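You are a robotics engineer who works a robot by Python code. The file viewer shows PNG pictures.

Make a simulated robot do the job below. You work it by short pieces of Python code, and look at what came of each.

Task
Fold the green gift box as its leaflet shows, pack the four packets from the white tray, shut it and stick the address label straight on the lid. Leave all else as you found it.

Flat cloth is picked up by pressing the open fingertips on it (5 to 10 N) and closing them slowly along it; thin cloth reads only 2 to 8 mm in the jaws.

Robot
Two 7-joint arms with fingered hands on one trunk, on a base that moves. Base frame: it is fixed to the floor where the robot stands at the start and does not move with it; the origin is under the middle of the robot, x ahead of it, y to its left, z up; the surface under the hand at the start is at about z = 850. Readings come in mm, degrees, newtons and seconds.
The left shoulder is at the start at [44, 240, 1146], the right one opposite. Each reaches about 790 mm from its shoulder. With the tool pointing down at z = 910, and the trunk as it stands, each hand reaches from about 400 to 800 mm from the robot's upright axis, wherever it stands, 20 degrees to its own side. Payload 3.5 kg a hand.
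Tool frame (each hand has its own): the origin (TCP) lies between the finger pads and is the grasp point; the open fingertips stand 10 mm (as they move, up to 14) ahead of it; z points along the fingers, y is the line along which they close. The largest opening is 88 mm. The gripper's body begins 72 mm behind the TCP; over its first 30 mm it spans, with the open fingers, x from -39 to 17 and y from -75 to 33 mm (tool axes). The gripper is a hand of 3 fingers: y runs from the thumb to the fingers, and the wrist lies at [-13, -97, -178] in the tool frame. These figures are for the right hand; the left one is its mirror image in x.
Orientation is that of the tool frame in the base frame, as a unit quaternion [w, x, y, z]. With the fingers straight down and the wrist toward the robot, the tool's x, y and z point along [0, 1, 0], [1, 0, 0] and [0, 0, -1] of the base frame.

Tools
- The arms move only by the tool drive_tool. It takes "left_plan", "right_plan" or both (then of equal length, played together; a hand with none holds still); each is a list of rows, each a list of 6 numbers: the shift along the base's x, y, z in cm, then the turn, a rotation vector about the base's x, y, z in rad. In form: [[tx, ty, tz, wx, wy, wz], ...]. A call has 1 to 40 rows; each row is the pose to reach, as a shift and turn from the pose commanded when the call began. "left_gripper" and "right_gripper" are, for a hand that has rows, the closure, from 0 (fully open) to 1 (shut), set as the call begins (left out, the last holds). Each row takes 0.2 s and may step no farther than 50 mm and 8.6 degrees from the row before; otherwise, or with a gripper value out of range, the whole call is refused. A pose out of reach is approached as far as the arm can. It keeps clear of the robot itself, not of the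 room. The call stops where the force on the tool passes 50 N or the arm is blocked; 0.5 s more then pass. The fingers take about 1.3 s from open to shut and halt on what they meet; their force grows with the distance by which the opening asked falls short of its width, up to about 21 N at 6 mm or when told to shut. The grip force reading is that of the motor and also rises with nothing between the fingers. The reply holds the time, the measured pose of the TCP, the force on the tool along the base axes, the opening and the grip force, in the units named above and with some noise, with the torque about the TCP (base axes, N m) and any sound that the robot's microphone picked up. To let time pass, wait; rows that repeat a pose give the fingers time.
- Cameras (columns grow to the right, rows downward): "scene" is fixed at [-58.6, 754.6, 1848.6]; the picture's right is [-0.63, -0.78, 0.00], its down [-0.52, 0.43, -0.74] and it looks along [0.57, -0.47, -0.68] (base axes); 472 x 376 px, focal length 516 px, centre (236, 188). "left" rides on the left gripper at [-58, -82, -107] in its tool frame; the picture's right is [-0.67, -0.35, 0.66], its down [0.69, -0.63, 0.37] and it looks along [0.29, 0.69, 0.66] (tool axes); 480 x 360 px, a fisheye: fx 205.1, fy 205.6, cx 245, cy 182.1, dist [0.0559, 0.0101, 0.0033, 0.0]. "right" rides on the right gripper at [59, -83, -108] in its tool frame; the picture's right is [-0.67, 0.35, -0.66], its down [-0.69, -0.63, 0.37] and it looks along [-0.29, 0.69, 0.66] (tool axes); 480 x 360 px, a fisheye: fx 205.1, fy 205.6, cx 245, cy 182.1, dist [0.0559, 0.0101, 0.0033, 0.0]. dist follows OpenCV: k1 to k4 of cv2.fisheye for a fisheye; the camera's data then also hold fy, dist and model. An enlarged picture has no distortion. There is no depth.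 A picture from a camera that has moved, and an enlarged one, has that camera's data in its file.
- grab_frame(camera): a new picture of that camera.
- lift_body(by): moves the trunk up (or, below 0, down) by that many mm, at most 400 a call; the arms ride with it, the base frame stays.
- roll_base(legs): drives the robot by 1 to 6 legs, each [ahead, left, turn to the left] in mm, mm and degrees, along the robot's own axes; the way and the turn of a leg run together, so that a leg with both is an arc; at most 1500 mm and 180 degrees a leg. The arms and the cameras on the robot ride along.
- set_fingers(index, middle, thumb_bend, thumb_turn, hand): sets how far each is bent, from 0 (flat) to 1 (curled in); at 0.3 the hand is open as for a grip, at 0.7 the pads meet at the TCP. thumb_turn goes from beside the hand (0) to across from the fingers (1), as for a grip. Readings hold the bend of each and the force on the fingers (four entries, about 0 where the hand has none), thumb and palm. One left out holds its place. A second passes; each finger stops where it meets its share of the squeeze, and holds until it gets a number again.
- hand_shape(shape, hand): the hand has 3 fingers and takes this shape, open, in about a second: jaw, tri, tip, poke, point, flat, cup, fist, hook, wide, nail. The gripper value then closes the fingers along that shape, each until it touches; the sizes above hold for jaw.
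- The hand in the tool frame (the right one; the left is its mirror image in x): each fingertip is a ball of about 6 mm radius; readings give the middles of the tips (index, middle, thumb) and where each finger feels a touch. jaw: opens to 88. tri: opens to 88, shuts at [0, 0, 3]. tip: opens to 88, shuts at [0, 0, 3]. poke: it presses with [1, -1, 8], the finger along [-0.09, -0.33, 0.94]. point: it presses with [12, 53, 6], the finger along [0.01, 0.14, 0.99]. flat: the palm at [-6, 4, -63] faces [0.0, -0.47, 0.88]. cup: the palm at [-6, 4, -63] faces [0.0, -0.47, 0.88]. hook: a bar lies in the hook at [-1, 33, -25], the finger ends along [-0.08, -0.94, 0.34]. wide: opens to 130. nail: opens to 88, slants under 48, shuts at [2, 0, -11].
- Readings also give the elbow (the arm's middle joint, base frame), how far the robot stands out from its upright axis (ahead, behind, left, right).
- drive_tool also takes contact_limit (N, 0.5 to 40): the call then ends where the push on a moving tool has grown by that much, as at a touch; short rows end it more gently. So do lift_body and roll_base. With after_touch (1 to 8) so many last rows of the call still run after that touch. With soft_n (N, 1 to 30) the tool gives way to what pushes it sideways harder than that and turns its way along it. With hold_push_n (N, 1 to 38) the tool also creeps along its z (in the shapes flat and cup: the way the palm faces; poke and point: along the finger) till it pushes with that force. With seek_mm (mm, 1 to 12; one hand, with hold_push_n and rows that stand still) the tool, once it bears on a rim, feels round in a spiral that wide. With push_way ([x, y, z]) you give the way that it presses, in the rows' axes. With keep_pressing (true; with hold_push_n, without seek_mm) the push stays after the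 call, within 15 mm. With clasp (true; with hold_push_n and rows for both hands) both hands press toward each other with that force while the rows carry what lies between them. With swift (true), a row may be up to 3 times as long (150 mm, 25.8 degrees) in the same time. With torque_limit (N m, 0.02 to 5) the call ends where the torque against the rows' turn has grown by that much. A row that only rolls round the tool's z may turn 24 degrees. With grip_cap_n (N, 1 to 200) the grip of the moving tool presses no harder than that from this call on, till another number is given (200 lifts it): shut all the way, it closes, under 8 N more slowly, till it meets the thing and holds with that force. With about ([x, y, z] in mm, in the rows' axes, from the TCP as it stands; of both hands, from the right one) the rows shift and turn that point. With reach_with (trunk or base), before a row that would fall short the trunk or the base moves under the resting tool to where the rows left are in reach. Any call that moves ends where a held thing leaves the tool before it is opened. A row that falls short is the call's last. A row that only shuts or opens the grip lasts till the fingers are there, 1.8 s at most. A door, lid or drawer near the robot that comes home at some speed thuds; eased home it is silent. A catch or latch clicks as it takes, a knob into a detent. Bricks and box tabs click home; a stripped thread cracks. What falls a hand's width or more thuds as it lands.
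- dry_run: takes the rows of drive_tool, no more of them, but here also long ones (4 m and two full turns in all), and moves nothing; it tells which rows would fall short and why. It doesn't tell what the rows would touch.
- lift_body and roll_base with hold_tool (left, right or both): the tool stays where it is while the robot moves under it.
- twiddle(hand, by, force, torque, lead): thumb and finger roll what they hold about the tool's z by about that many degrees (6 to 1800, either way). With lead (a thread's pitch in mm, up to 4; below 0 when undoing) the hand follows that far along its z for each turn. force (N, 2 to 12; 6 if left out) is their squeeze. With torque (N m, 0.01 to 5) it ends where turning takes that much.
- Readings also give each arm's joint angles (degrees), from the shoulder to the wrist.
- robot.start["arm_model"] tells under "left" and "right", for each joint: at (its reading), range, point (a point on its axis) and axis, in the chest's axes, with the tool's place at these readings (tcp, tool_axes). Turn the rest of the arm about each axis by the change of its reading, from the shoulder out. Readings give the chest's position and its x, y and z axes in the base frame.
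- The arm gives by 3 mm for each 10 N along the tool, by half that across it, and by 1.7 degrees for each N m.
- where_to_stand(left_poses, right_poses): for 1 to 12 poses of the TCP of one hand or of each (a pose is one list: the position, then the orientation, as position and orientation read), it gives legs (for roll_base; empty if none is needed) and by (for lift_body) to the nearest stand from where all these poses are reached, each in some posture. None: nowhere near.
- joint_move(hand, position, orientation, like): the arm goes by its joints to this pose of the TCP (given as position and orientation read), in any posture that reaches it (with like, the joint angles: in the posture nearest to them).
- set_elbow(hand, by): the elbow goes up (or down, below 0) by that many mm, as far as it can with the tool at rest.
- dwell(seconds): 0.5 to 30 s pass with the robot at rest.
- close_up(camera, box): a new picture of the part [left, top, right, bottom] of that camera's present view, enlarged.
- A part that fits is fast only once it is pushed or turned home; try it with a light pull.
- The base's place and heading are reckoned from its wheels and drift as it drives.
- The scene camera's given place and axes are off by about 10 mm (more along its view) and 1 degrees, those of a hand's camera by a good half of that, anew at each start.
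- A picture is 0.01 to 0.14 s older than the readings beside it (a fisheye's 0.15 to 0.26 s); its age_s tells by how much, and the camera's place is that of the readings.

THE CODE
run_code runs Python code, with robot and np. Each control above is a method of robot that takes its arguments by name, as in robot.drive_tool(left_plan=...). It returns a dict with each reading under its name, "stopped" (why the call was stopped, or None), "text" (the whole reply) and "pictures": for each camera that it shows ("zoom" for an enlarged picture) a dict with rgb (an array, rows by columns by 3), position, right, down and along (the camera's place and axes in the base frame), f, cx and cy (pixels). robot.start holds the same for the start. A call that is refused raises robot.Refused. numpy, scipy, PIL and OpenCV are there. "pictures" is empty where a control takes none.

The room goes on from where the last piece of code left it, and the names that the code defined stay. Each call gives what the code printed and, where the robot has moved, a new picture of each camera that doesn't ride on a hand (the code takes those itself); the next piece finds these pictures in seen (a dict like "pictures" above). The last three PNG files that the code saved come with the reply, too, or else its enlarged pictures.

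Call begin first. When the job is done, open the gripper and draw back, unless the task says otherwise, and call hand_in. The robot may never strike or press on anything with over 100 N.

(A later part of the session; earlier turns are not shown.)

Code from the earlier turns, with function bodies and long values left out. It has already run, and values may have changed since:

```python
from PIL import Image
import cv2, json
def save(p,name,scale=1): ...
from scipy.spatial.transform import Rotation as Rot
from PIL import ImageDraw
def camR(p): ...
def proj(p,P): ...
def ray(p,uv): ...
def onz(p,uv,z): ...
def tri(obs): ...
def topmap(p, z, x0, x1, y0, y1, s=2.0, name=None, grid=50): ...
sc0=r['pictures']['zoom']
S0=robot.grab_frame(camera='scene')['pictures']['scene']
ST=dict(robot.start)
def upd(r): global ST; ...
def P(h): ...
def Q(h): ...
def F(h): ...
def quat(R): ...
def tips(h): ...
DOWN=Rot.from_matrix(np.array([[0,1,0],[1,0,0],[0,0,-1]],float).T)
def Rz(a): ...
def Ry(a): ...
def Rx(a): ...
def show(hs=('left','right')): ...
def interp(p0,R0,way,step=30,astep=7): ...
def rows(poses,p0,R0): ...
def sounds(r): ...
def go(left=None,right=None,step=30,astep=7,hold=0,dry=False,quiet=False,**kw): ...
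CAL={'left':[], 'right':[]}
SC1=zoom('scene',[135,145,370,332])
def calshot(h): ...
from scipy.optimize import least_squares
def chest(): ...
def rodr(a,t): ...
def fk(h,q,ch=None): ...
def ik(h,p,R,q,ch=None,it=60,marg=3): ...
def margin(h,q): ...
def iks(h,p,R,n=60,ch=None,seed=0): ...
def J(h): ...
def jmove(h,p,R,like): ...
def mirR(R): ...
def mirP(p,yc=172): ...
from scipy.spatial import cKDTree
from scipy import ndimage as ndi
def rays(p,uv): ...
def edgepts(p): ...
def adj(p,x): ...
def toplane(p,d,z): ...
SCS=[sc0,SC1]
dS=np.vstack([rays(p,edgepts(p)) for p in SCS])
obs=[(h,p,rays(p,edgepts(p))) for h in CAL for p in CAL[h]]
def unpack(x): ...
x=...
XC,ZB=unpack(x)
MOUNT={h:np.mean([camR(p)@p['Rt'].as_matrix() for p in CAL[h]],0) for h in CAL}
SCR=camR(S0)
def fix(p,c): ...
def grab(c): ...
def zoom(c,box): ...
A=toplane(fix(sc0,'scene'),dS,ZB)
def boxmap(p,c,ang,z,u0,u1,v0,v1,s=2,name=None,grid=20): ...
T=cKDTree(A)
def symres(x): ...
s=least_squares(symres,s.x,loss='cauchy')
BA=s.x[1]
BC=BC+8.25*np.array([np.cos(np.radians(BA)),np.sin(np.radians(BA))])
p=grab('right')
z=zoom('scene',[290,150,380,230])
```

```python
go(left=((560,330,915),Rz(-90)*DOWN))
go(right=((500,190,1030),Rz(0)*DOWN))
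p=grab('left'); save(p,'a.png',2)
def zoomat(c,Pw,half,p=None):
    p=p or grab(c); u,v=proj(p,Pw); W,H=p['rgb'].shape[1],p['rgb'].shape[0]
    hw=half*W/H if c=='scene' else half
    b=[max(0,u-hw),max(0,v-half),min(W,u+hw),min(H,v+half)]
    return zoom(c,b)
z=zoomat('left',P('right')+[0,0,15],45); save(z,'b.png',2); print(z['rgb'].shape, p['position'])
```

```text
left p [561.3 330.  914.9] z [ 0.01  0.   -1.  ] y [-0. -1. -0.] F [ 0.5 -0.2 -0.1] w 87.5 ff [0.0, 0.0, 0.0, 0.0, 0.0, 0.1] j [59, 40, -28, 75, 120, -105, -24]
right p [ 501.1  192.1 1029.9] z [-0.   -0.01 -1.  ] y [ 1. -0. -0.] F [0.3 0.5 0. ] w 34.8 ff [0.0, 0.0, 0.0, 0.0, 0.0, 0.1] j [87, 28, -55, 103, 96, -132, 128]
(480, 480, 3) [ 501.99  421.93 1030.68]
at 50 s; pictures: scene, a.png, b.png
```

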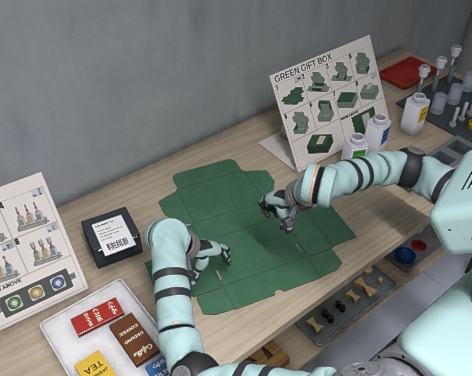

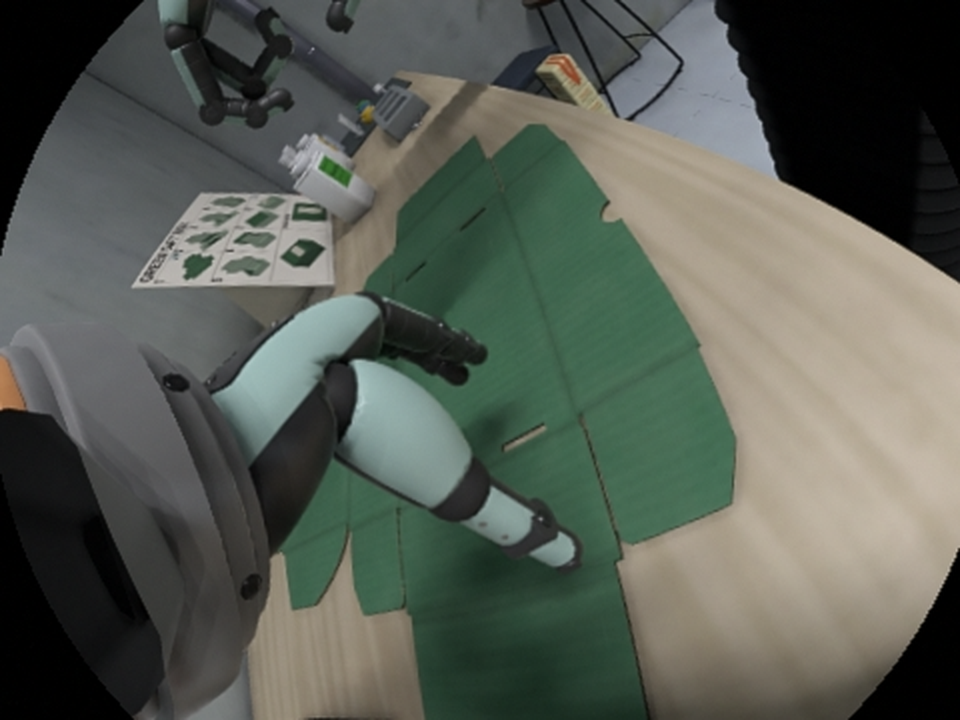

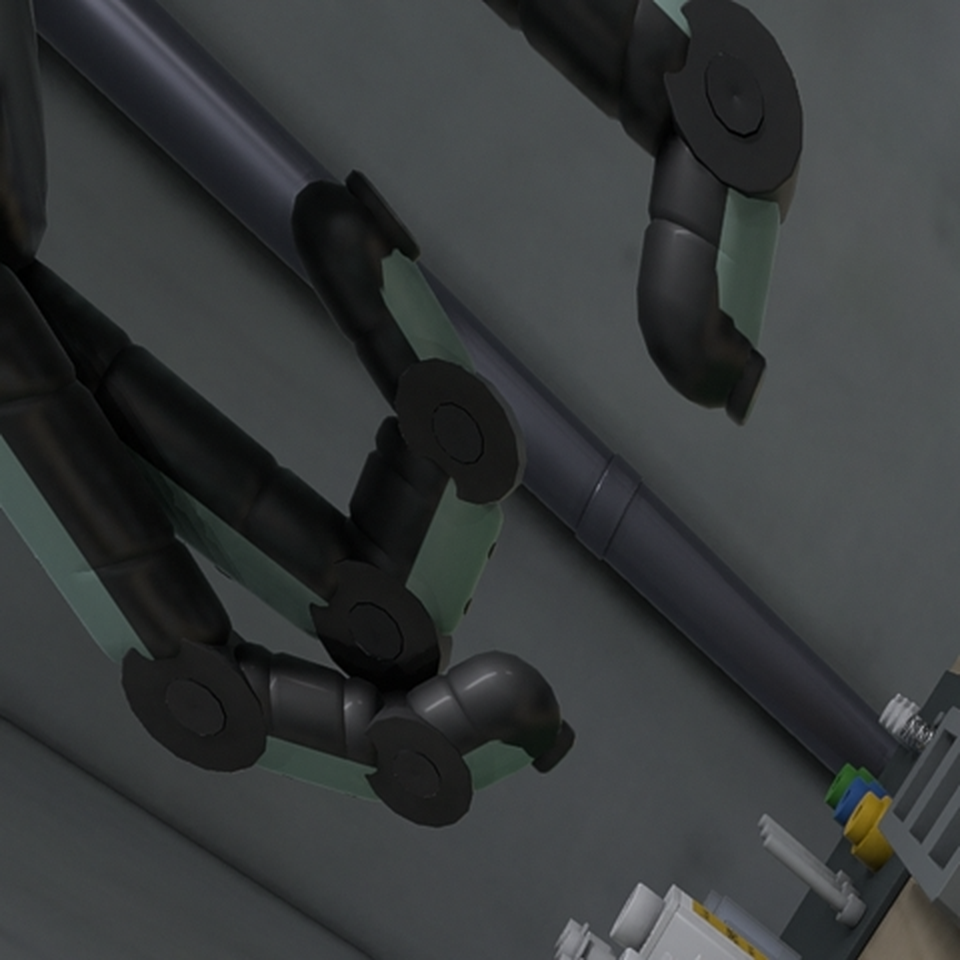

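```python
def planemap(p,o,ar,au,r0,r1,u0,u1,s=3,name=None,grid=20,gain=1.0,label=None):
    us=u1-(np.arange(int((u1-u0)*s))+.5)/s; rs=r0+(np.arange(int((r1-r0)*s))+.5)/s
    U,Rr=np.meshgrid(us,rs,indexing='ij')
    Pw=np.array(o,float)+Rr[...,None]*np.array(ar,float)+U[...,None]*np.array(au,float)
    uv=proj(p,Pw).astype(np.float32); a=cv2.remap(p['rgb'],uv[...,0],uv[...,1],cv2.INTER_CUBIC)
    if gain!=1: a=(255*(a/255.)**(1/gain)).astype(np.uint8)
    im=Image.fromarray(a); d=ImageDraw.Draw(im,'RGBA')
    if grid:
        for x in range(int(np.ceil(u0/grid)*grid),int(u1)+1,grid):
            v=(u1-x)*s; d.line([(0,v),(im.width,v)],fill=(255,255,0,60)); d.text((2,v+1),str(x),fill=(255,0,0))
        for y in range(int(np.ceil(r0/grid)*grid),int(r1)+1,grid):
            u=(y-r0)*s; d.line([(u,0),(u,im.height)],fill=(255,255,0,60)); d.text((u+2,2),str(y),fill=(255,0,0))
    if label: d.text((30,im.height-14),label,fill=(255,255,255))
    if name: im.save(name)
    return im
def mosaic(ims,n,name):
    w=max(i.width for i in ims); h=max(i.height for i in ims); m=Image.new('RGB',(w*n,h*((len(ims)+n-1)//n)))
    for k,i in enumerate(ims): m.paste(i,((k%n)*w,(k//n)*h))
    m.save(name)
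def grip(h,g,n=2,**kw):
    r=upd(robot.drive_tool(**{h+'_plan':[[0]*6]*n,h+'_gripper':g},**kw)); sounds(r); return r
def shape(h,s): return upd(robot.hand_shape(shape=s,hand=h))
go(left=((555,330,915),Rz(-90)*Ry(-12)*DOWN),right=((500,170,985),Rz(0)*DOWN))
def side(label,s=2.6,rng=(-100,110,-25,130),half=85,off=45):
    upd(robot.dwell(seconds=0.5))
    z=zoomat('left',P('right')+[0,0,off],half)
    print(label,ST['right_fingertips'],ST['right_bend'])
    return planemap(z,P('right'),Q('right').apply([0,1,0]),Q('right').apply([0,0,-1]),*rng,s=s,gain=1.7,label=label)
ims=[]
for g in (0.45,0.6,0.8):
    grip('right',g); ims.append(side(f'nail {g}',8,(-45,45,-10,45),32,15))
mosaic(ims,2,'a.png')
ims=[]
for sh,g in (('jaw',0),('jaw',1),('tip',0.9),('poke',None),('point',None),('flat',None),('wide',None),('hook',None),('fist',None)):
    shape('right',sh)
    if g: grip('right',g)
    ims.append(side(f'{sh} {g}'))
mosaic(ims,3,'b.png')
```

```text
left p [555.5 328.4 916.2] z [ 0.   -0.2  -0.98] y [ 0.01 -0.98  0.2 ] F [ 0.  -0.1  0.2] w 87.5 ff [0.0, 0.0, 0.0, 0.0, 0.0, 0.1] j [54, 38, -21, 75, 125, -103, -30]
right p [498.2 167.6 986.1] z [ 0.  0. -1.] y [1. 0. 0.] F [ 0.  -0.1  0.5] w 34.8 ff [0.0, 0.2, 0.0, 0.0, 0.1, 0.1] j [79, 30, -55, 108, 88, -128, 124]
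nail 0.45 [[0.0, 30.5, -10.6], [-7.2, -3.1, -39.1], [0.2, -30.6, -10.8]] [0.55, 0.93, 0.38, 1.0]
nail 0.6 [[1.7, 23.2, -10.6], [-7.7, -3.1, -40.1], [1.1, -24.3, -11.3]] [0.64, 0.93, 0.42, 1.0]
nail 0.8 [[1.3, 14.6, -8.9], [-7.3, -3.1, -38.5], [1.7, -16.5, -10.4]] [0.72, 0.93, 0.5, 1.0]
jaw 0 [[4.8, 50.8, 2.5], [-9.5, 50.3, 3.4], [0.1, -50.6, 1.0]] [0.3, 0.3, 0.3, 0.97]
jaw 1 [[4.9, 0.9, 2.9], [-8.8, 0.1, 2.5], [-0.5, -1.7, 1.6]] [0.71, 0.72, 0.73, 1.0]
tip 0.9 [[1.3, 10.6, 4.3], [-7.5, -3.4, -39.5], [0.3, -10.9, 3.2]] [0.65, 0.93, 0.67, 1.0]
poke None [[2.1, 0.0, 1.9], [-8.4, -3.2, -38.5], [5.2, -1.8, -35.6]] [0.71, 0.93, 1.0, 1.0]
point None [[11.8, 52.4, -0.7], [-7.4, -6.4, -48.0], [15.2, 26.4, -22.6]] [0.29, 1.0, 0.99, 0.87]
flat None [[9.9, 81.6, -21.1], [-8.9, 88.8, -16.2], [33.9, 47.7, -40.1]] [0.0, 0.0, 0.7, 0.0]
wide None [[5.5, 71.5, -11.3], [-9.5, 71.5, -11.3], [0.0, -70.9, -12.1]] [0.12, 0.15, 0.0, 1.0]
hook None [[7.4, 27.6, -14.5], [-9.3, 31.3, -9.1], [42.5, 41.1, -34.9]] [0.6, 0.53, 0.73, 0.13]
fist None [[3.8, -5.0, -47.4], [-7.9, -6.7, -47.7], [16.7, 16.0, -17.0]] [1.0, 1.0, 0.86, 0.84]
at 79 s; pictures: scene, a.png, b.png
```

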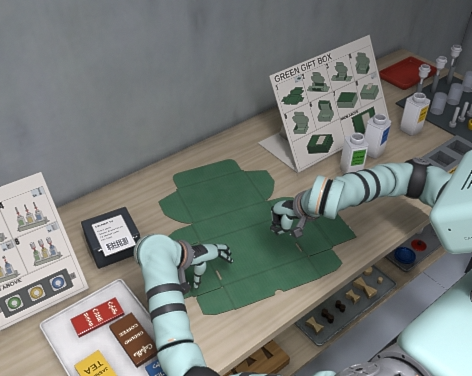

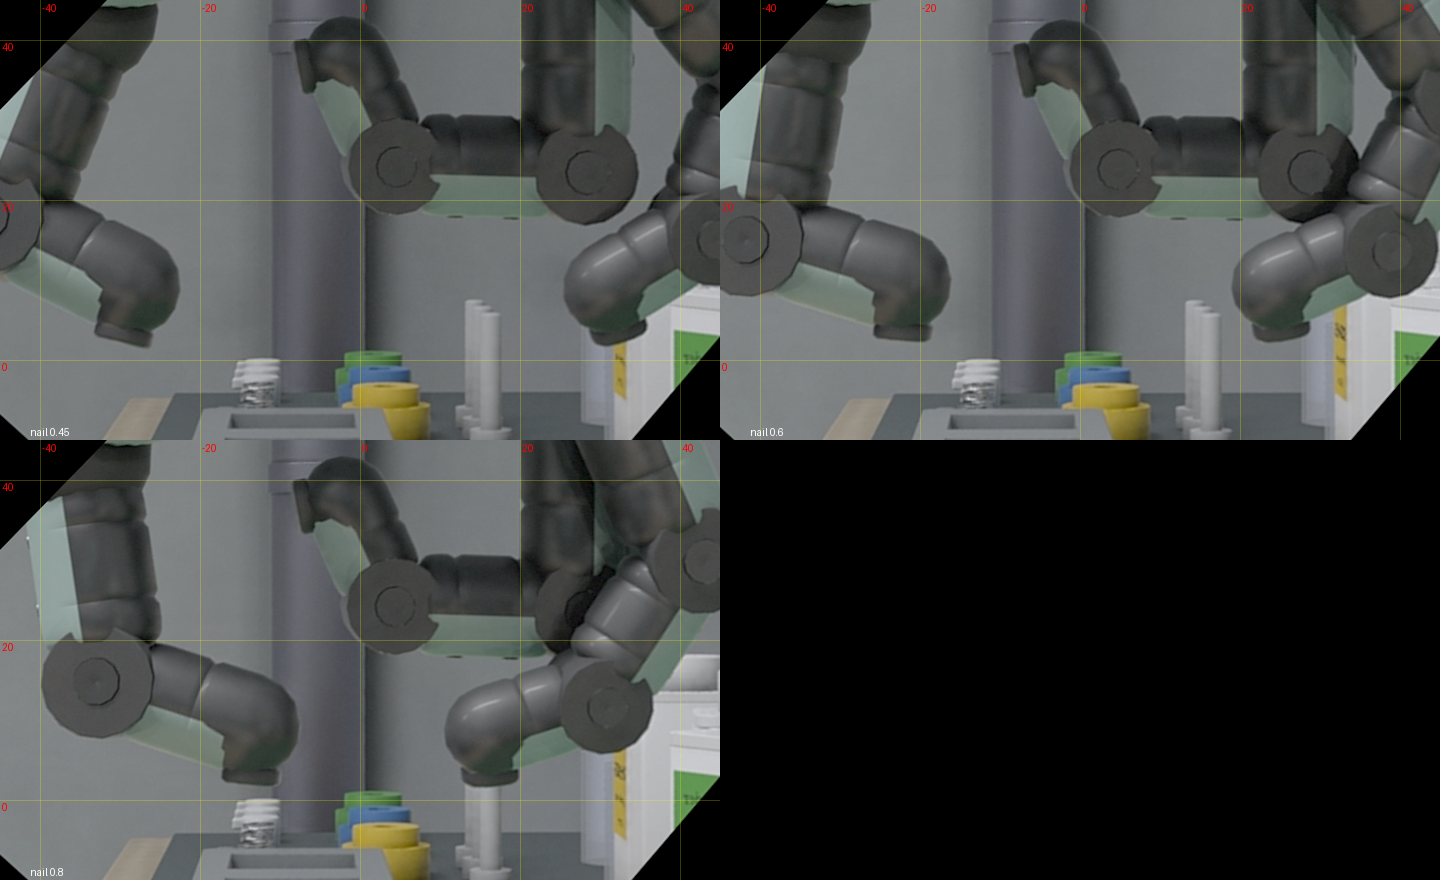

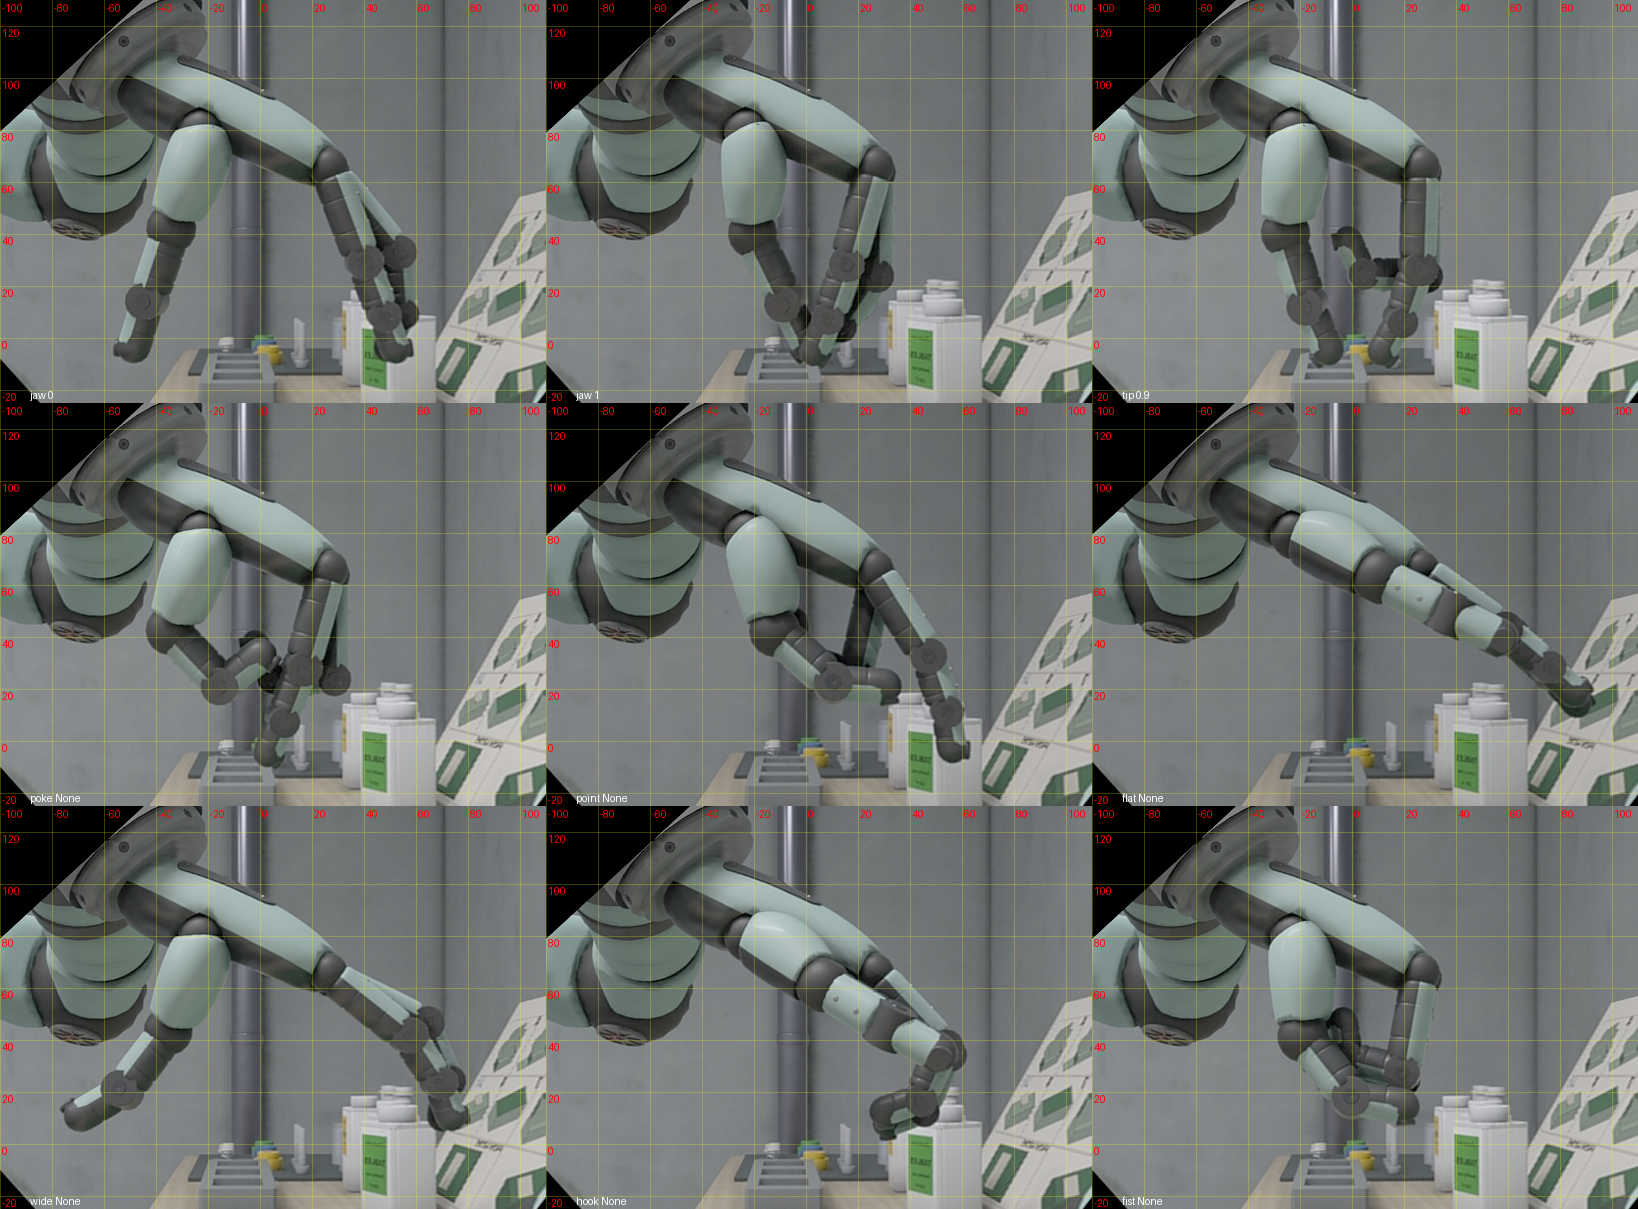

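```python
def W(u,v,z=0):
    a=np.radians(BA); return np.array([BC[0]+v*np.cos(a)-u*np.sin(a),BC[1]+v*np.sin(a)+u*np.cos(a),ZB+z])
def toB(p):
    a=np.radians(BA); d=np.array(p[:2])-BC; return np.array([-d[0]*np.sin(a)+d[1]*np.cos(a),d[0]*np.cos(a)+d[1]*np.sin(a),p[2]-ZB])
def tipoff(h,i=0): return np.array(ST[h+'_fingertips'][i],float)
def at(h,pt,R,i=0,off=None):
    off=tipoff(h,i) if off is None else np.array(off,float)
    return (np.array(pt,float)-R.apply(off),R)
def touch(h,d,lim=2,step=2,**kw):
    r=go(**{h:(P(h)+np.array(d,float),None)},step=step,contact_limit=lim,**kw); return r
def press(h,n,way=(0,0,-1),k=4,keep=True):
    r=upd(robot.drive_tool(**{h+'_plan':[[0]*6]*k},hold_push_n=n,push_way=list(map(float,way)),keep_pressing=keep)); sounds(r); show(h); return r
shape('right','poke')
go(left=((470,330,960),Rz(-16)*DOWN))
R=Rz(60)*DOWN
go(right=[at('right',W(-60,0,80),R),at('right',W(-60,0,20),R)])
r=touch('right',(0,0,-25),2); print(r['text']); print(tips('right'))
```

```text
left p [470.6 330.1 959.4] z [ 0. -0. -1.] y [ 0.96 -0.28  0.  ] F [ 0.2 -0.2 -0.3] w 87.5 ff [0.0, 0.0, 0.0, 0.0, 0.1, 0.1] j [50, 54, -33, 128, 82, -108, 83]
right p [578.1 117.1 875.1] z [-0. -0. -1.] y [ 0.5   0.86 -0.  ] F [0.4 0.1 1. ] w 0.0 ff [0.1, 0.1, 0.1, 0.0, 0.0, 0.0] j [60, 31, -39, 80, 88, -79, 7]
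   > stopped in row 9 (right hand): the force on the tool changed by as much as was asked; the commanded pose now lies on the row's line, as far along as the tool got
right p [578.6 117.5 861.6] z [-0.01  0.   -1.  ] y [0.5  0.86 0.  ] F [-0.3 -0.5 -0.3] w 0.0 ff [0.0, 0.1, 0.0, 0.1, 0.0, 0.1] j [59, 30, -39, 79, 87, -78, 5]
STOPPED: stopped in row 9 (right hand): the force on the tool changed by as much as was asked; the commanded pose now lies on the row's line, as far along as the tool got
time_s: 88.3
left_position: [470.9, 329.9, 959.3]
left_orientation: [0.001, 0.801, 0.599, 0.001]
left_force: [-0.2, -0.8, -0.5]
left_ft_torque: [-0.01, 0.01, -0.04]
left_grip_width: 87.5
left_grasp_force: 0.1
left_shape: jaw
left_bend: [0.3, 0.3, 0.3, 0.97]
left_finger forces: [0.0, 0.0, 0.1, 0.0, 0.0, 0.0]
left_fingertips: [[-5.1, 48.7, 2.4], [8.7, 49.5, 2.7], [-0.3, -49.5, 1.3]]
left_joint angles: [50.5, 54.6, -32.6, 127.9, 82.7, -107.8, 83.4]
left_elbow: [264.1, 612.2, 1035.7]
right_position: [578.6, 117.5, 861.6]
right_orientation: [-0.003, 0.261, 0.965, 0.001]
right_force: [-0.3, -0.5, -0.3]
right_ft_torque: [0.02, 0.0, -0.02]
right_grip_width: 0.0
right_grasp_force: 0.1
right_shape: poke
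right_bend: [0.71, 0.93, 1.0, 1.0]
right_finger forces: [0.0, 0.1, 0.0, 0.1, 0.0, 0.1]
right_fingertips: [[2.2, -0.1, 1.8], [-7.4, -2.6, -39.1], [5.1, -1.0, -34.8]]
right_joint angles: [59.2, 30.0, -39.3, 79.2, 86.6, -78.0, 5.3]
right_elbow: [318.3, -155.3, 999.3]
right joints allow a turn about the tool's z of: [150.0, -60.0]
trunk travel left (down, up): [-225.0, 230.0]
robot x, y, heading: [2.8, 170.0, -0.0]
stands out: [613.0, 230.0, 517.0, 401.0]
chest position: [18.2, 171.6, 1146.9]
chest axes: [[0.9896, -0.0021, -0.1438], [0.0021, 1.0, -0.0005], [0.1438, 0.0002, 0.9896]]
stopped in row 9 (right hand): the force on the tool changed by as much as was asked; the commanded pose now lies on the row's line, as far along as the tool got
[[576.64 118.53 859.81]
 [583.89 111.39 900.65]
 [573.87 119.09 896.43]]
at 88 s; pictures: scene
```

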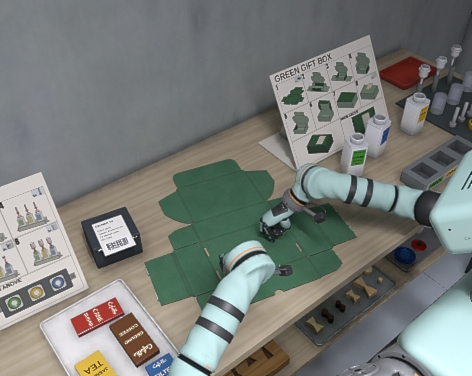

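```python
press('right',8); print(tips('right')[0])
shape('left','nail'); grip('left',0.5); print(ST['left_fingertips'])
R=Rz(BA)*Ry(-8)*DOWN
print(R.apply([0,1,0]))
go(left=[at('left',W(55,-165,40),R,2),at('left',W(55,-165,16),R,2)])
r=touch('left',(0,0,-16),2); print([toB(t) for t in tips('left')])
p=grab('right'); save(p,'a.png',2); save(zoomat('right',tips('left')[2],35,p),'b.png',2)
show('right')
```

```text
> right_touch: [[4.1, 2.4, 8.5], -, -]
right p [579.9 118.3 861.2] z [-0.    0.01 -1.  ] y [0.5  0.86 0.01] F [0.6 0.6 7.9] w 0.0 ff [8.5, 0.0, 0.0, 0.0, 0.1, 0.0] j [59, 30, -39, 79, 86, -78, 5]
[578.01 118.25 859.3 ]
   > right_touch: [[3.4, 3.1, 8.7], -, -]
[[-1.3, 28.4, -10.6], [7.0, -3.1, -38.4], [0.1, -28.0, -10.5]]
[ 0.95 -0.27  0.14]
   > right_touch: [[4.6, 3.1, 9.3], -, -]
left p [478.  265.2 862.6] z [ 0.14 -0.04 -0.99] y [ 0.95 -0.27  0.14] F [-0.1  0.9 -0.3] w 43.1 ff [0.0, 0.0, 0.1, 0.0, 0.0, 0.1] j [41, 40, -45, 122, 48, -95, 81]
   > left_touch: [-, -, [1.0, -26.4, -4.0]]
   > right_touch: [[4.3, 4.2, 8.4], -, -]
   > stopped in row 8 (left hand): the force on the tool changed by as much as was asked; the commanded pose now lies on the row's line, as far along as the tool got
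left p [478.3 264.8 850.3] z [ 0.14 -0.04 -0.99] y [ 0.95 -0.27  0.14] F [0.1 0.5 0.3] w 43.1 ff [0.0, 0.1, 0.0, 0.0, 0.5, 0.0] j [40, 40, -46, 121, 45, -92, 80]
STOPPED: stopped in row 8 (left hand): the force on the tool changed by as much as was asked; the commanded pose now lies on the row's line, as far along as the tool got
[array([  53.38, -108.25,   11.51]), array([  61.6 , -143.36,   34.61]), array([  53.9 , -164.57,    4.1 ])]
right p [579.2 118.4 862.3] z [-0.    0.01 -1.  ] y [0.5  0.86 0.  ] F [-2.7 -2.9  8.4] w 0.0 ff [9.0, 0.0, 0.0, 0.0, 0.1, 0.1] j [59, 30, -39, 79, 87, -78, 5]
STOPPED: stopped in row 8 (left hand): the force on the tool changed by as much as was asked; the commanded pose now lies on the row's line, as far along as the tool got
at 96 s; pictures: scene, a.png, b.png
```

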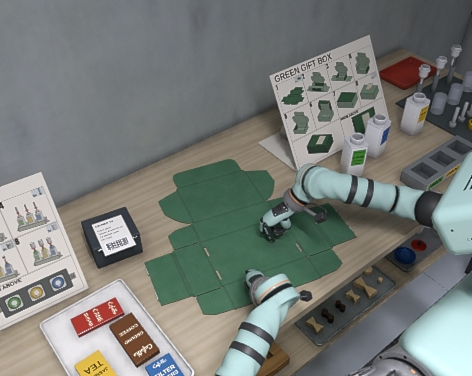

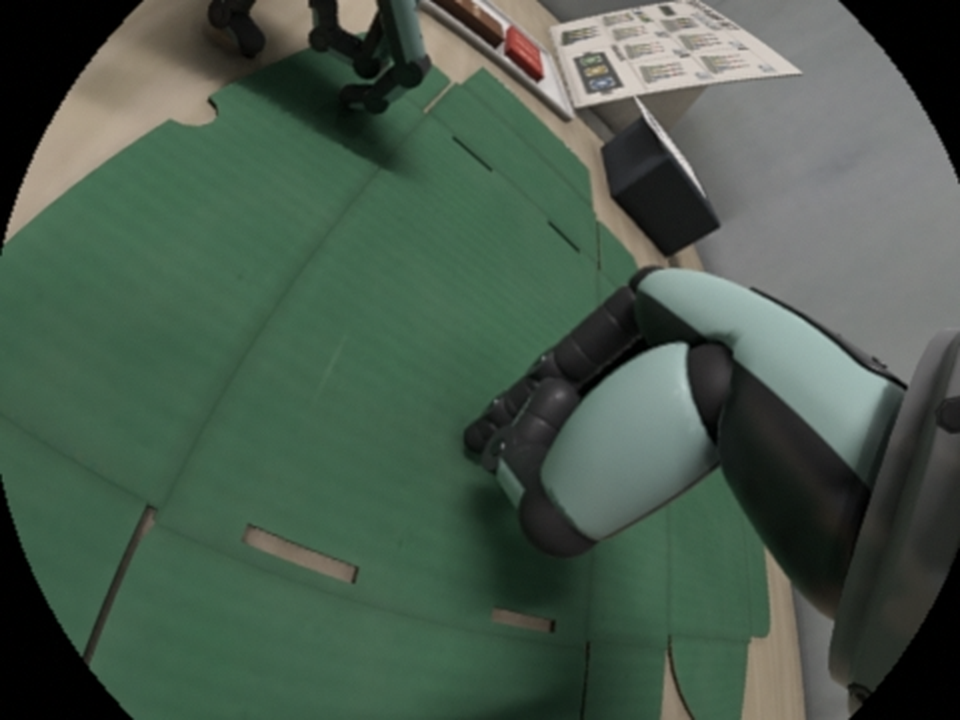

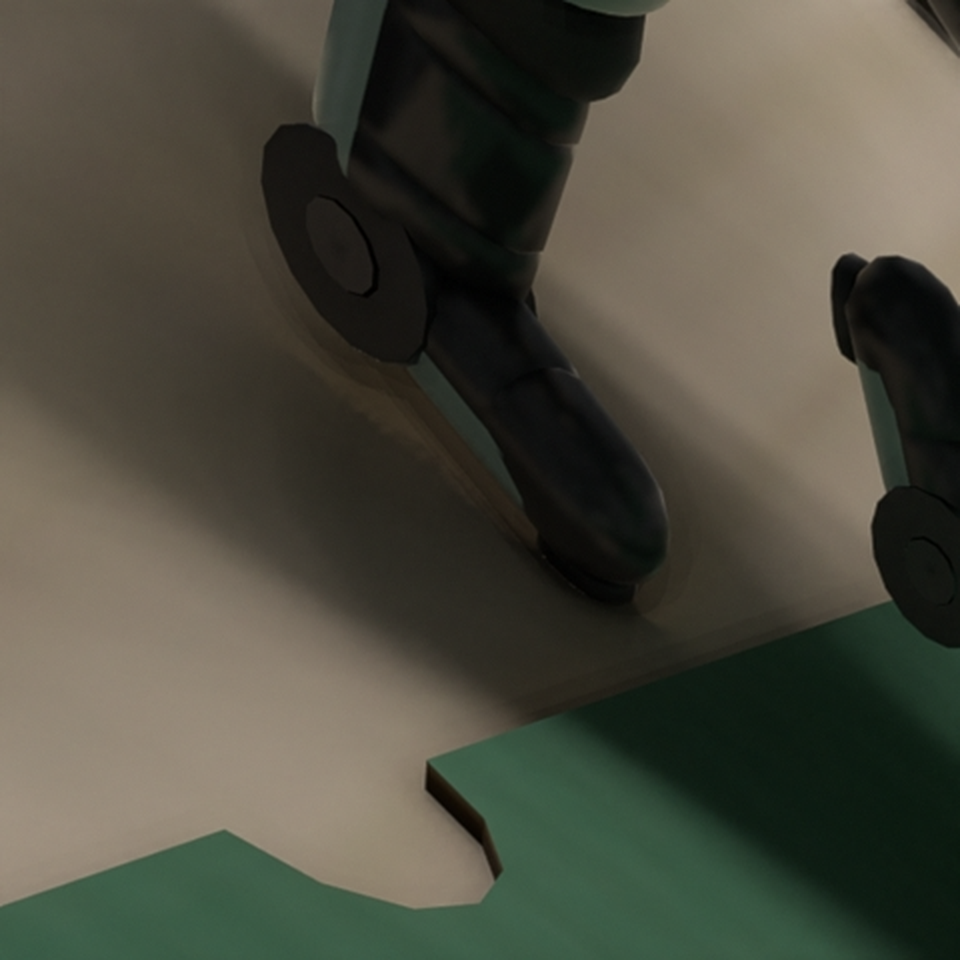

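```python
def Vd(du,dv,dz=0): return W(du,dv,dz)-W(0,0,0)
def rel(h,d,n=1,**kw):
    d=np.array(d,float)
    r=upd(robot.drive_tool(**{h+'_plan':[[*map(float,d*(i+1)/n/10),0,0,0] for i in range(n)]},**kw)); return r
def brief(h,i=0): print(toB(tips(h)[i]),'F',F(h),ST[h+'_finger forces'],ST.get(h+'_touch'),ST['stopped'])
rel('left',(0,0,-0.8)); brief('left',2)
for k in range(7):
    r=rel('left',Vd(0,3),2); brief('left',2)
    if np.linalg.norm(F('left')[:2])>6: break
p=grab('right'); save(zoomat('right',tips('left')[2],35,p),'b.png',2)
```

```text
[  54.23 -165.6     3.64] F [ 1.4 -0.5  1.4] [0.0, 0.0, 0.0, 0.0, 1.0, 0.0] [None, None, [3.7, -24.8, -4.0]] None
[  54.35 -164.16    2.49] F [-0.4 -0.3  2.7] [0.0, 0.1, 0.1, 0.1, 3.2, 0.0] [None, None, [2.5, -25.7, -3.9]] None
[  53.74 -160.35    2.37] F [-1.  -0.1  3. ] [0.0, 0.0, 0.1, 0.0, 2.8, 0.0] [None, None, [2.3, -25.2, -3.4]] None
[  53.92 -155.28    3.17] F [0.6 0.8 3.3] [0.0, 0.0, 0.0, 0.1, 2.5, 0.1] [None, None, [1.8, -26.0, -5.0]] None
[  54.83 -155.45    3.27] F [-3.8  0.4  3.1] [0.0, 0.1, 0.0, 0.0, 4.6, 0.0] [None, None, [1.1, -26.0, -5.0]] None
[  54.81 -151.3     3.21] F [-4.9  3.2  2.4] [0.0, 0.0, 0.1, 0.1, 6.7, 0.0] [None, None, [0.9, -25.2, -5.8]] None
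[  55.02 -147.99    4.5 ] F [-4.4  2.5  2.9] [0.0, 0.1, 0.0, 0.0, 6.8, 0.0] [None, None, [1.1, -25.2, -5.8]] None
[  54.43 -146.24    5.23] F [-4.6  3.9  3.2] [0.0, 0.0, 0.0, 0.0, 7.0, 0.0] [None, None, [1.0, -25.3, -5.6]] None
at 102 s; pictures: scene, b.png
```

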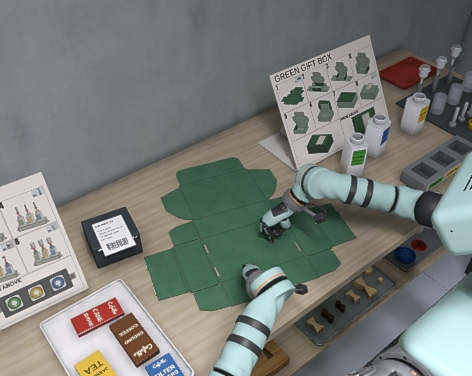

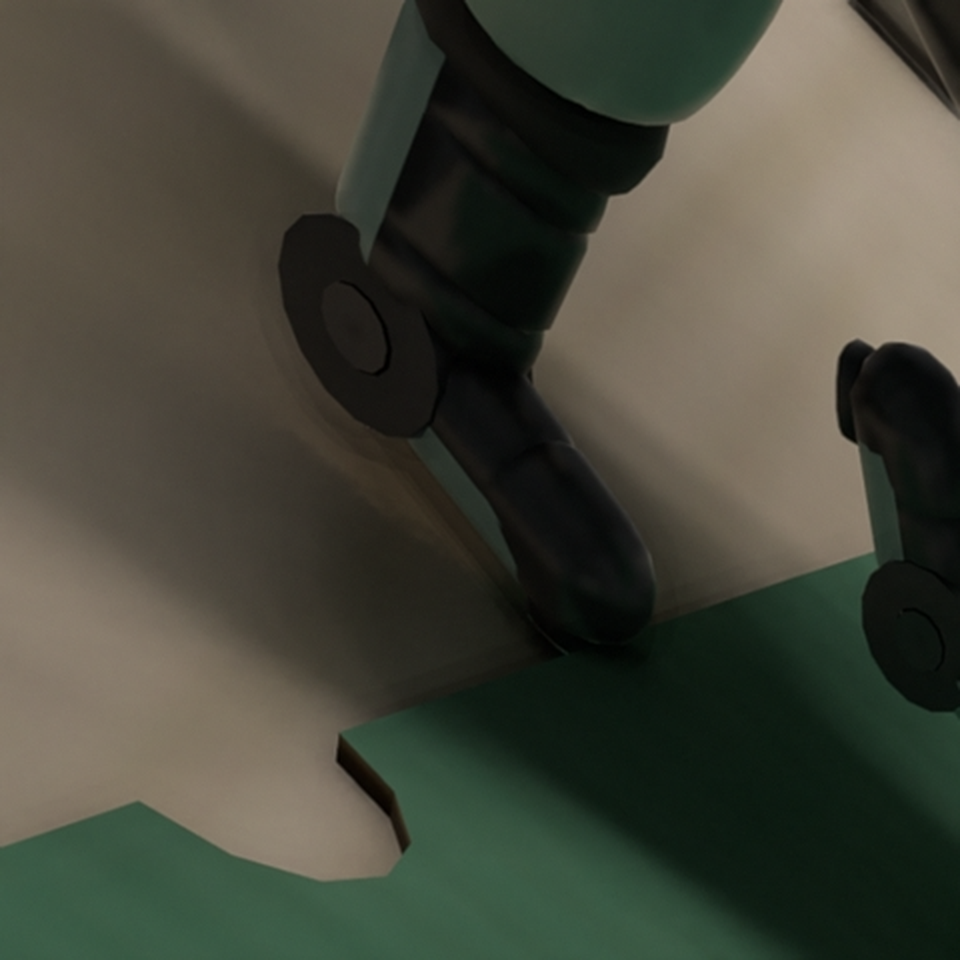

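```python
for k in range(4):
    r=rel('left',Vd(0,0.5,2),2); brief('left',2)
p=grab('right'); save(zoomat('right',tips('left')[2],35,p),'b.png',2)
```

```text
[  54.56 -145.48    4.  ] F [-4.4  2.9  1.7] [0.1, 0.0, 0.0, 0.0, 5.7, 0.0] [None, None, [1.1, -24.9, -4.6]] None
[  53.16 -144.99    4.35] F [-3.3  2.  -0.7] [0.0, 0.1, 0.0, 0.1, 3.4, 0.0] [None, None, [3.5, -24.5, -4.7]] None
[  56.62 -143.48    8.94] F [-1.7  1.1  0. ] [0.0, 0.0, 0.0, 0.0, 2.5, 0.0] [None, None, [2.2, -25.3, -4.1]] None
[  55.12 -142.23   11.28] F [-0.1  1.2 -0.6] [0.0, 0.0, 0.0, 0.1, 0.1, 0.0] [None, None, [2.2, -25.3, -4.1]] None
at 106 s; pictures: scene, b.png
```

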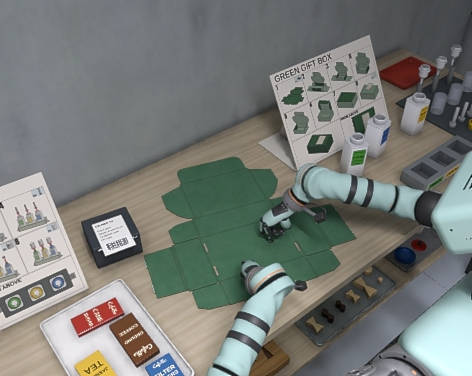

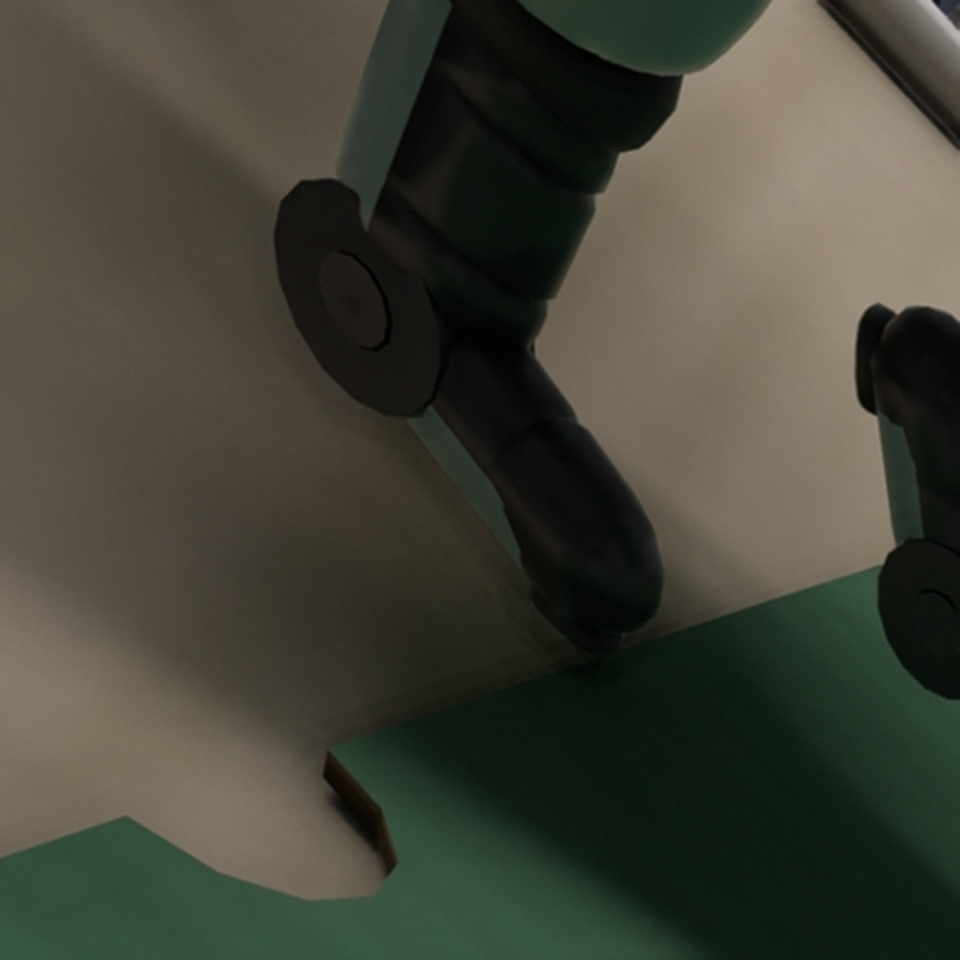

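```python
t0=tips('left')[2]
rel('left',Vd(0,-10,0),3); brief('left',2)
p=grab('right'); save(zoomat('right',t0,35,p),'b.png',2)
```

```text
[  54.68 -153.29    9.48] F [0.1 0.8 0.5] [0.0, 0.1, 0.1, 0.0, 0.0, 0.0] [None, None, [2.2, -25.3, -4.1]] None
at 107 s; pictures: scene, b.png
```

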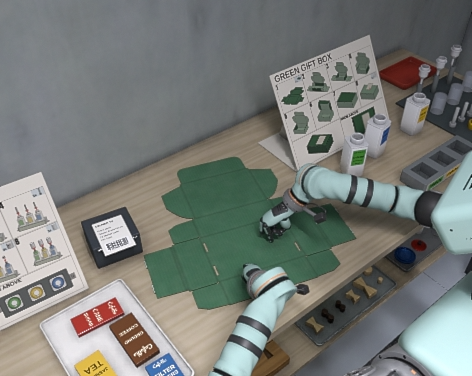

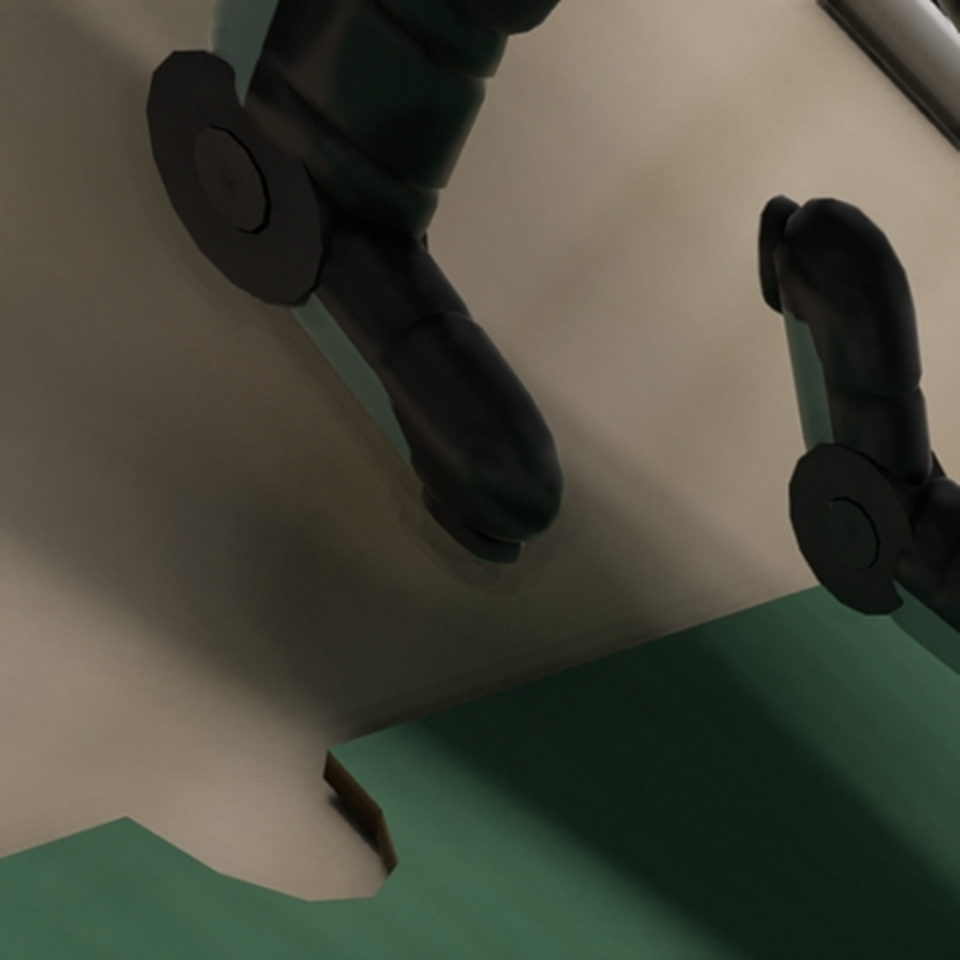

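```python
HW=76.25
def mirpoly(p): return [(-a,b) for a,b in p][::-1]
earF=[(114.5,-HW-3),(183,-HW-3),(186.5,-HW-5),(186.5,-131.5),(162,-144),(114.5,-147)]
earB=[(114.5,HW+2.5),(183,HW+2.5),(186.5,HW+7),(186.5,131.5),(162,143.5),(114.5,146.5)]
lidS=[(107,151.5),(118,153),(128,158),(140,168),(152,183),(162,198),(170,213),(170,268.5),(107,290)]
PAN={ # name: parent, hinge point, hinge axis (u,v), polygon
 'base':(None,None,None,[(118,-HW),(118,HW),(-118,HW),(-118,-HW)]),
 'F':('base',(0,-HW),(1,0),[(114.5,-HW),(114.5,-149),(11,-149),(8,-141),(0,-138),(-8,-141),(-11,-149),(-114.5,-149),(-114.5,-HW)]),
 'B':('base',(0,HW),(-1,0),[(114.5,HW),(114.5,148.3),(-114.5,148.3),(-114.5,HW)]),
 'L':('B',(0,148.3),(-1,0),[(107,148.3),(107,297.7),(-107,297.7),(-107,148.3)]),
 'T':('L',(0,297.7),(-1,0),[(102,297.7),(102,340),(99,353),(92,361),(80,364.3),(-80,364.3),(-92,361),(-99,353),(-102,340),(-102,297.7)]),
}
for s,n in((1,'l'),(-1,'r')):
    m=(lambda p:p) if s==1 else mirpoly
    PAN['eF'+n]=('F',(s*114.5,0),(0,s),m(earF)); PAN['eB'+n]=('B',(s*114.5,0),(0,s),m(earB)); PAN['w'+n]=('L',(s*107,0),(0,s),m(lidS))
    PAN['S'+n]=('base',(s*118,0),(0,s),m([(118,-77.5),(190.5,-77.5),(190.5,77.5),(118,77.5)]))
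    PAN['R'+n]=('S'+n,(s*190.5,0),(0,s),m([(190.5,-73.5),(197,-73.5),(197,73.5),(190.5,73.5)]))
    PAN['I'+n]=('R'+n,(s*197,0),(0,s),m([(197,-73.5),(267.5,-70.5),(267.5,-55),(270.5,-53),(270.5,-27),(267.5,-25),(267.5,25),(270.5,27),(270.5,53),(267.5,55),(267.5,70.5),(197,73.5)]))
ANG={k:0. for k in PAN}
def panT(ang=None,pose=None):
    # transforms from flat (v,u,z) to the world
    ang=ang or ANG; cx,cy,a=pose if pose is not None else (BC[0],BC[1],BA)
    T={}
    for k,(par,hp,ax,poly) in PAN.items():
        if par is None: T[k]=(Rz(a).as_matrix(),np.array([cx,cy,ZB-0.9])); continue
        R0,t0=T[par]; h=np.array([hp[1],hp[0],0.]); A_=np.array([ax[1],ax[0],0.])
        Ri=rodr(A_,np.radians(ang[k])); T[k]=(R0@Ri,t0+R0@(h-Ri@h))
    return T
def pp(k,u,v,n=0,ang=None,pose=None):
    R,t=panT(ang,pose)[k]; return R@np.array([v,u,n],float)+t
def polys(ang=None,pose=None):
    T=panT(ang,pose); return {k:np.array([[b,a,0] for a,b in PAN[k][3]],float)@T[k][0].T+T[k][1] for k in PAN}
def dens(pl,d=3):
    o=[]
    for a,b in zip(pl,np.roll(pl,-1,0)):
        n=max(1,int(np.linalg.norm(b-a)/d)); o.append(a+(b-a)*np.arange(n)[:,None]/n)
    return np.vstack(o)
def overlay(p,name=None,s=2,ang=None,pose=None,pts=None,gain=1.3,only=None):
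    a=(255*(p['rgb']/255.)**(1/gain)).astype(np.uint8)
    im=Image.fromarray(a).resize((int(a.shape[1]*s),int(a.shape[0]*s)),Image.LANCZOS); d=ImageDraw.Draw(im,'RGBA')
    for k,pl in polys(ang,pose).items():
        if only is not None and k not in only: continue
        X=dens(pl,4); ok=((X-p['position'])@np.array(p['along']))>5
        for u,v in (proj(p,X[ok])+.5)*s: d.ellipse([u-1,v-1,u+1,v+1],fill=(255,60,60,220))
    if pts is not None:
        for u,v in (proj(p,np.array(pts))+.5)*s: d.ellipse([u-4,v-4,u+4,v+4],outline=(0,255,255))
    if name: im.save(name)
    return im
def fitbox(pics,free=('pose',),panels=None,thr=(25,15,8,5,3),apply=True,efun=None):
    global BC,BA
    E=[(p,rays(p,(efun or edgepts)(p))@camR(p)) for p in pics]
    names=[f for f in free if f!='pose']; x=np.array([BC[0],BC[1],BA]+[ANG[k] for k in names]); x0=x.copy()
    loc={k:dens(np.array([[b,a,0] for a,b in PAN[k][3]],float),1.0) for k in (panels or PAN)}
    def model(x):
        an=dict(ANG); an.update(zip(names,x[3:])); T=panT(an,x[:3] if 'pose' in free else x0[:3])
        return np.vstack([loc[k]@T[k][0].T+T[k][1] for k in loc])
    for th in thr:
        X=model(x); Tn=np.vstack([X[1:]-X[:-1],X[-1:]-X[-2:-1]]); M=[]
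        for p,D in E:
            Y=X-p['position']; rg=np.linalg.norm(Y,axis=1); dist,idx=cKDTree(Y/rg[:,None]).query(D); k=dist*rg[idx]<th
            n=np.cross(Tn[idx[k]],D[k]); n/=np.linalg.norm(n,axis=1)[:,None]+1e-9; M.append((idx[k],n))
        def res(x):
            X=model(x); return np.concatenate([((X[i]-p['position'])*n).sum(1) for (p,D),(i,n) in zip(E,M)]+[(x-x0)*0.05])
        s=least_squares(res,x,loss='cauchy',f_scale=max(1,th/4)); x=s.x
    print('fit',x,'med',np.median(abs(s.fun)).round(2),len(s.fun),names)
    if apply:
        if 'pose' in free: BC=x[:2].copy(); BA=float(x[2])
        ANG.update(zip(names,map(float,x[3:])))
    return x
go(left=(P('left')+[0,0,70],None))
print(pp('F',0,-149,ang={**ANG,'F':90})-W(0,0),pp('Sl',190,0,ang={**ANG,'Sl':90})-W(0,0),pp('Sr',-190,0,ang={**ANG,'Sr':90})-W(0,0),pp('B',0,148,ang={**ANG,'B':90})-W(0,0))
z=zoom('scene',[135,145,370,332]); fitbox([z]); overlay(z,'a.png',2.5)
```

```text
> right_touch: [[2.9, 7.8, 9.1], -, -]
left p [491.7 261.7 926.9] z [ 0.13 -0.04 -0.99] y [ 0.95 -0.27  0.14] F [ 0.5 -0.1 -0.6] w 43.5 ff [0.0, 0.0, 0.1, 0.1, 0.1, 0.0] j [49, 40, -39, 124, 61, -106, 84]
[-73.31  20.98  71.85] [ 32.47 113.45  71.1 ] [ -32.47 -113.45   71.1 ] [ 73.31 -20.98  70.85]
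fit [602.64 171.11 -18.85] med 0.3 1112 []
at 108 s; pictures: scene, a.png
```

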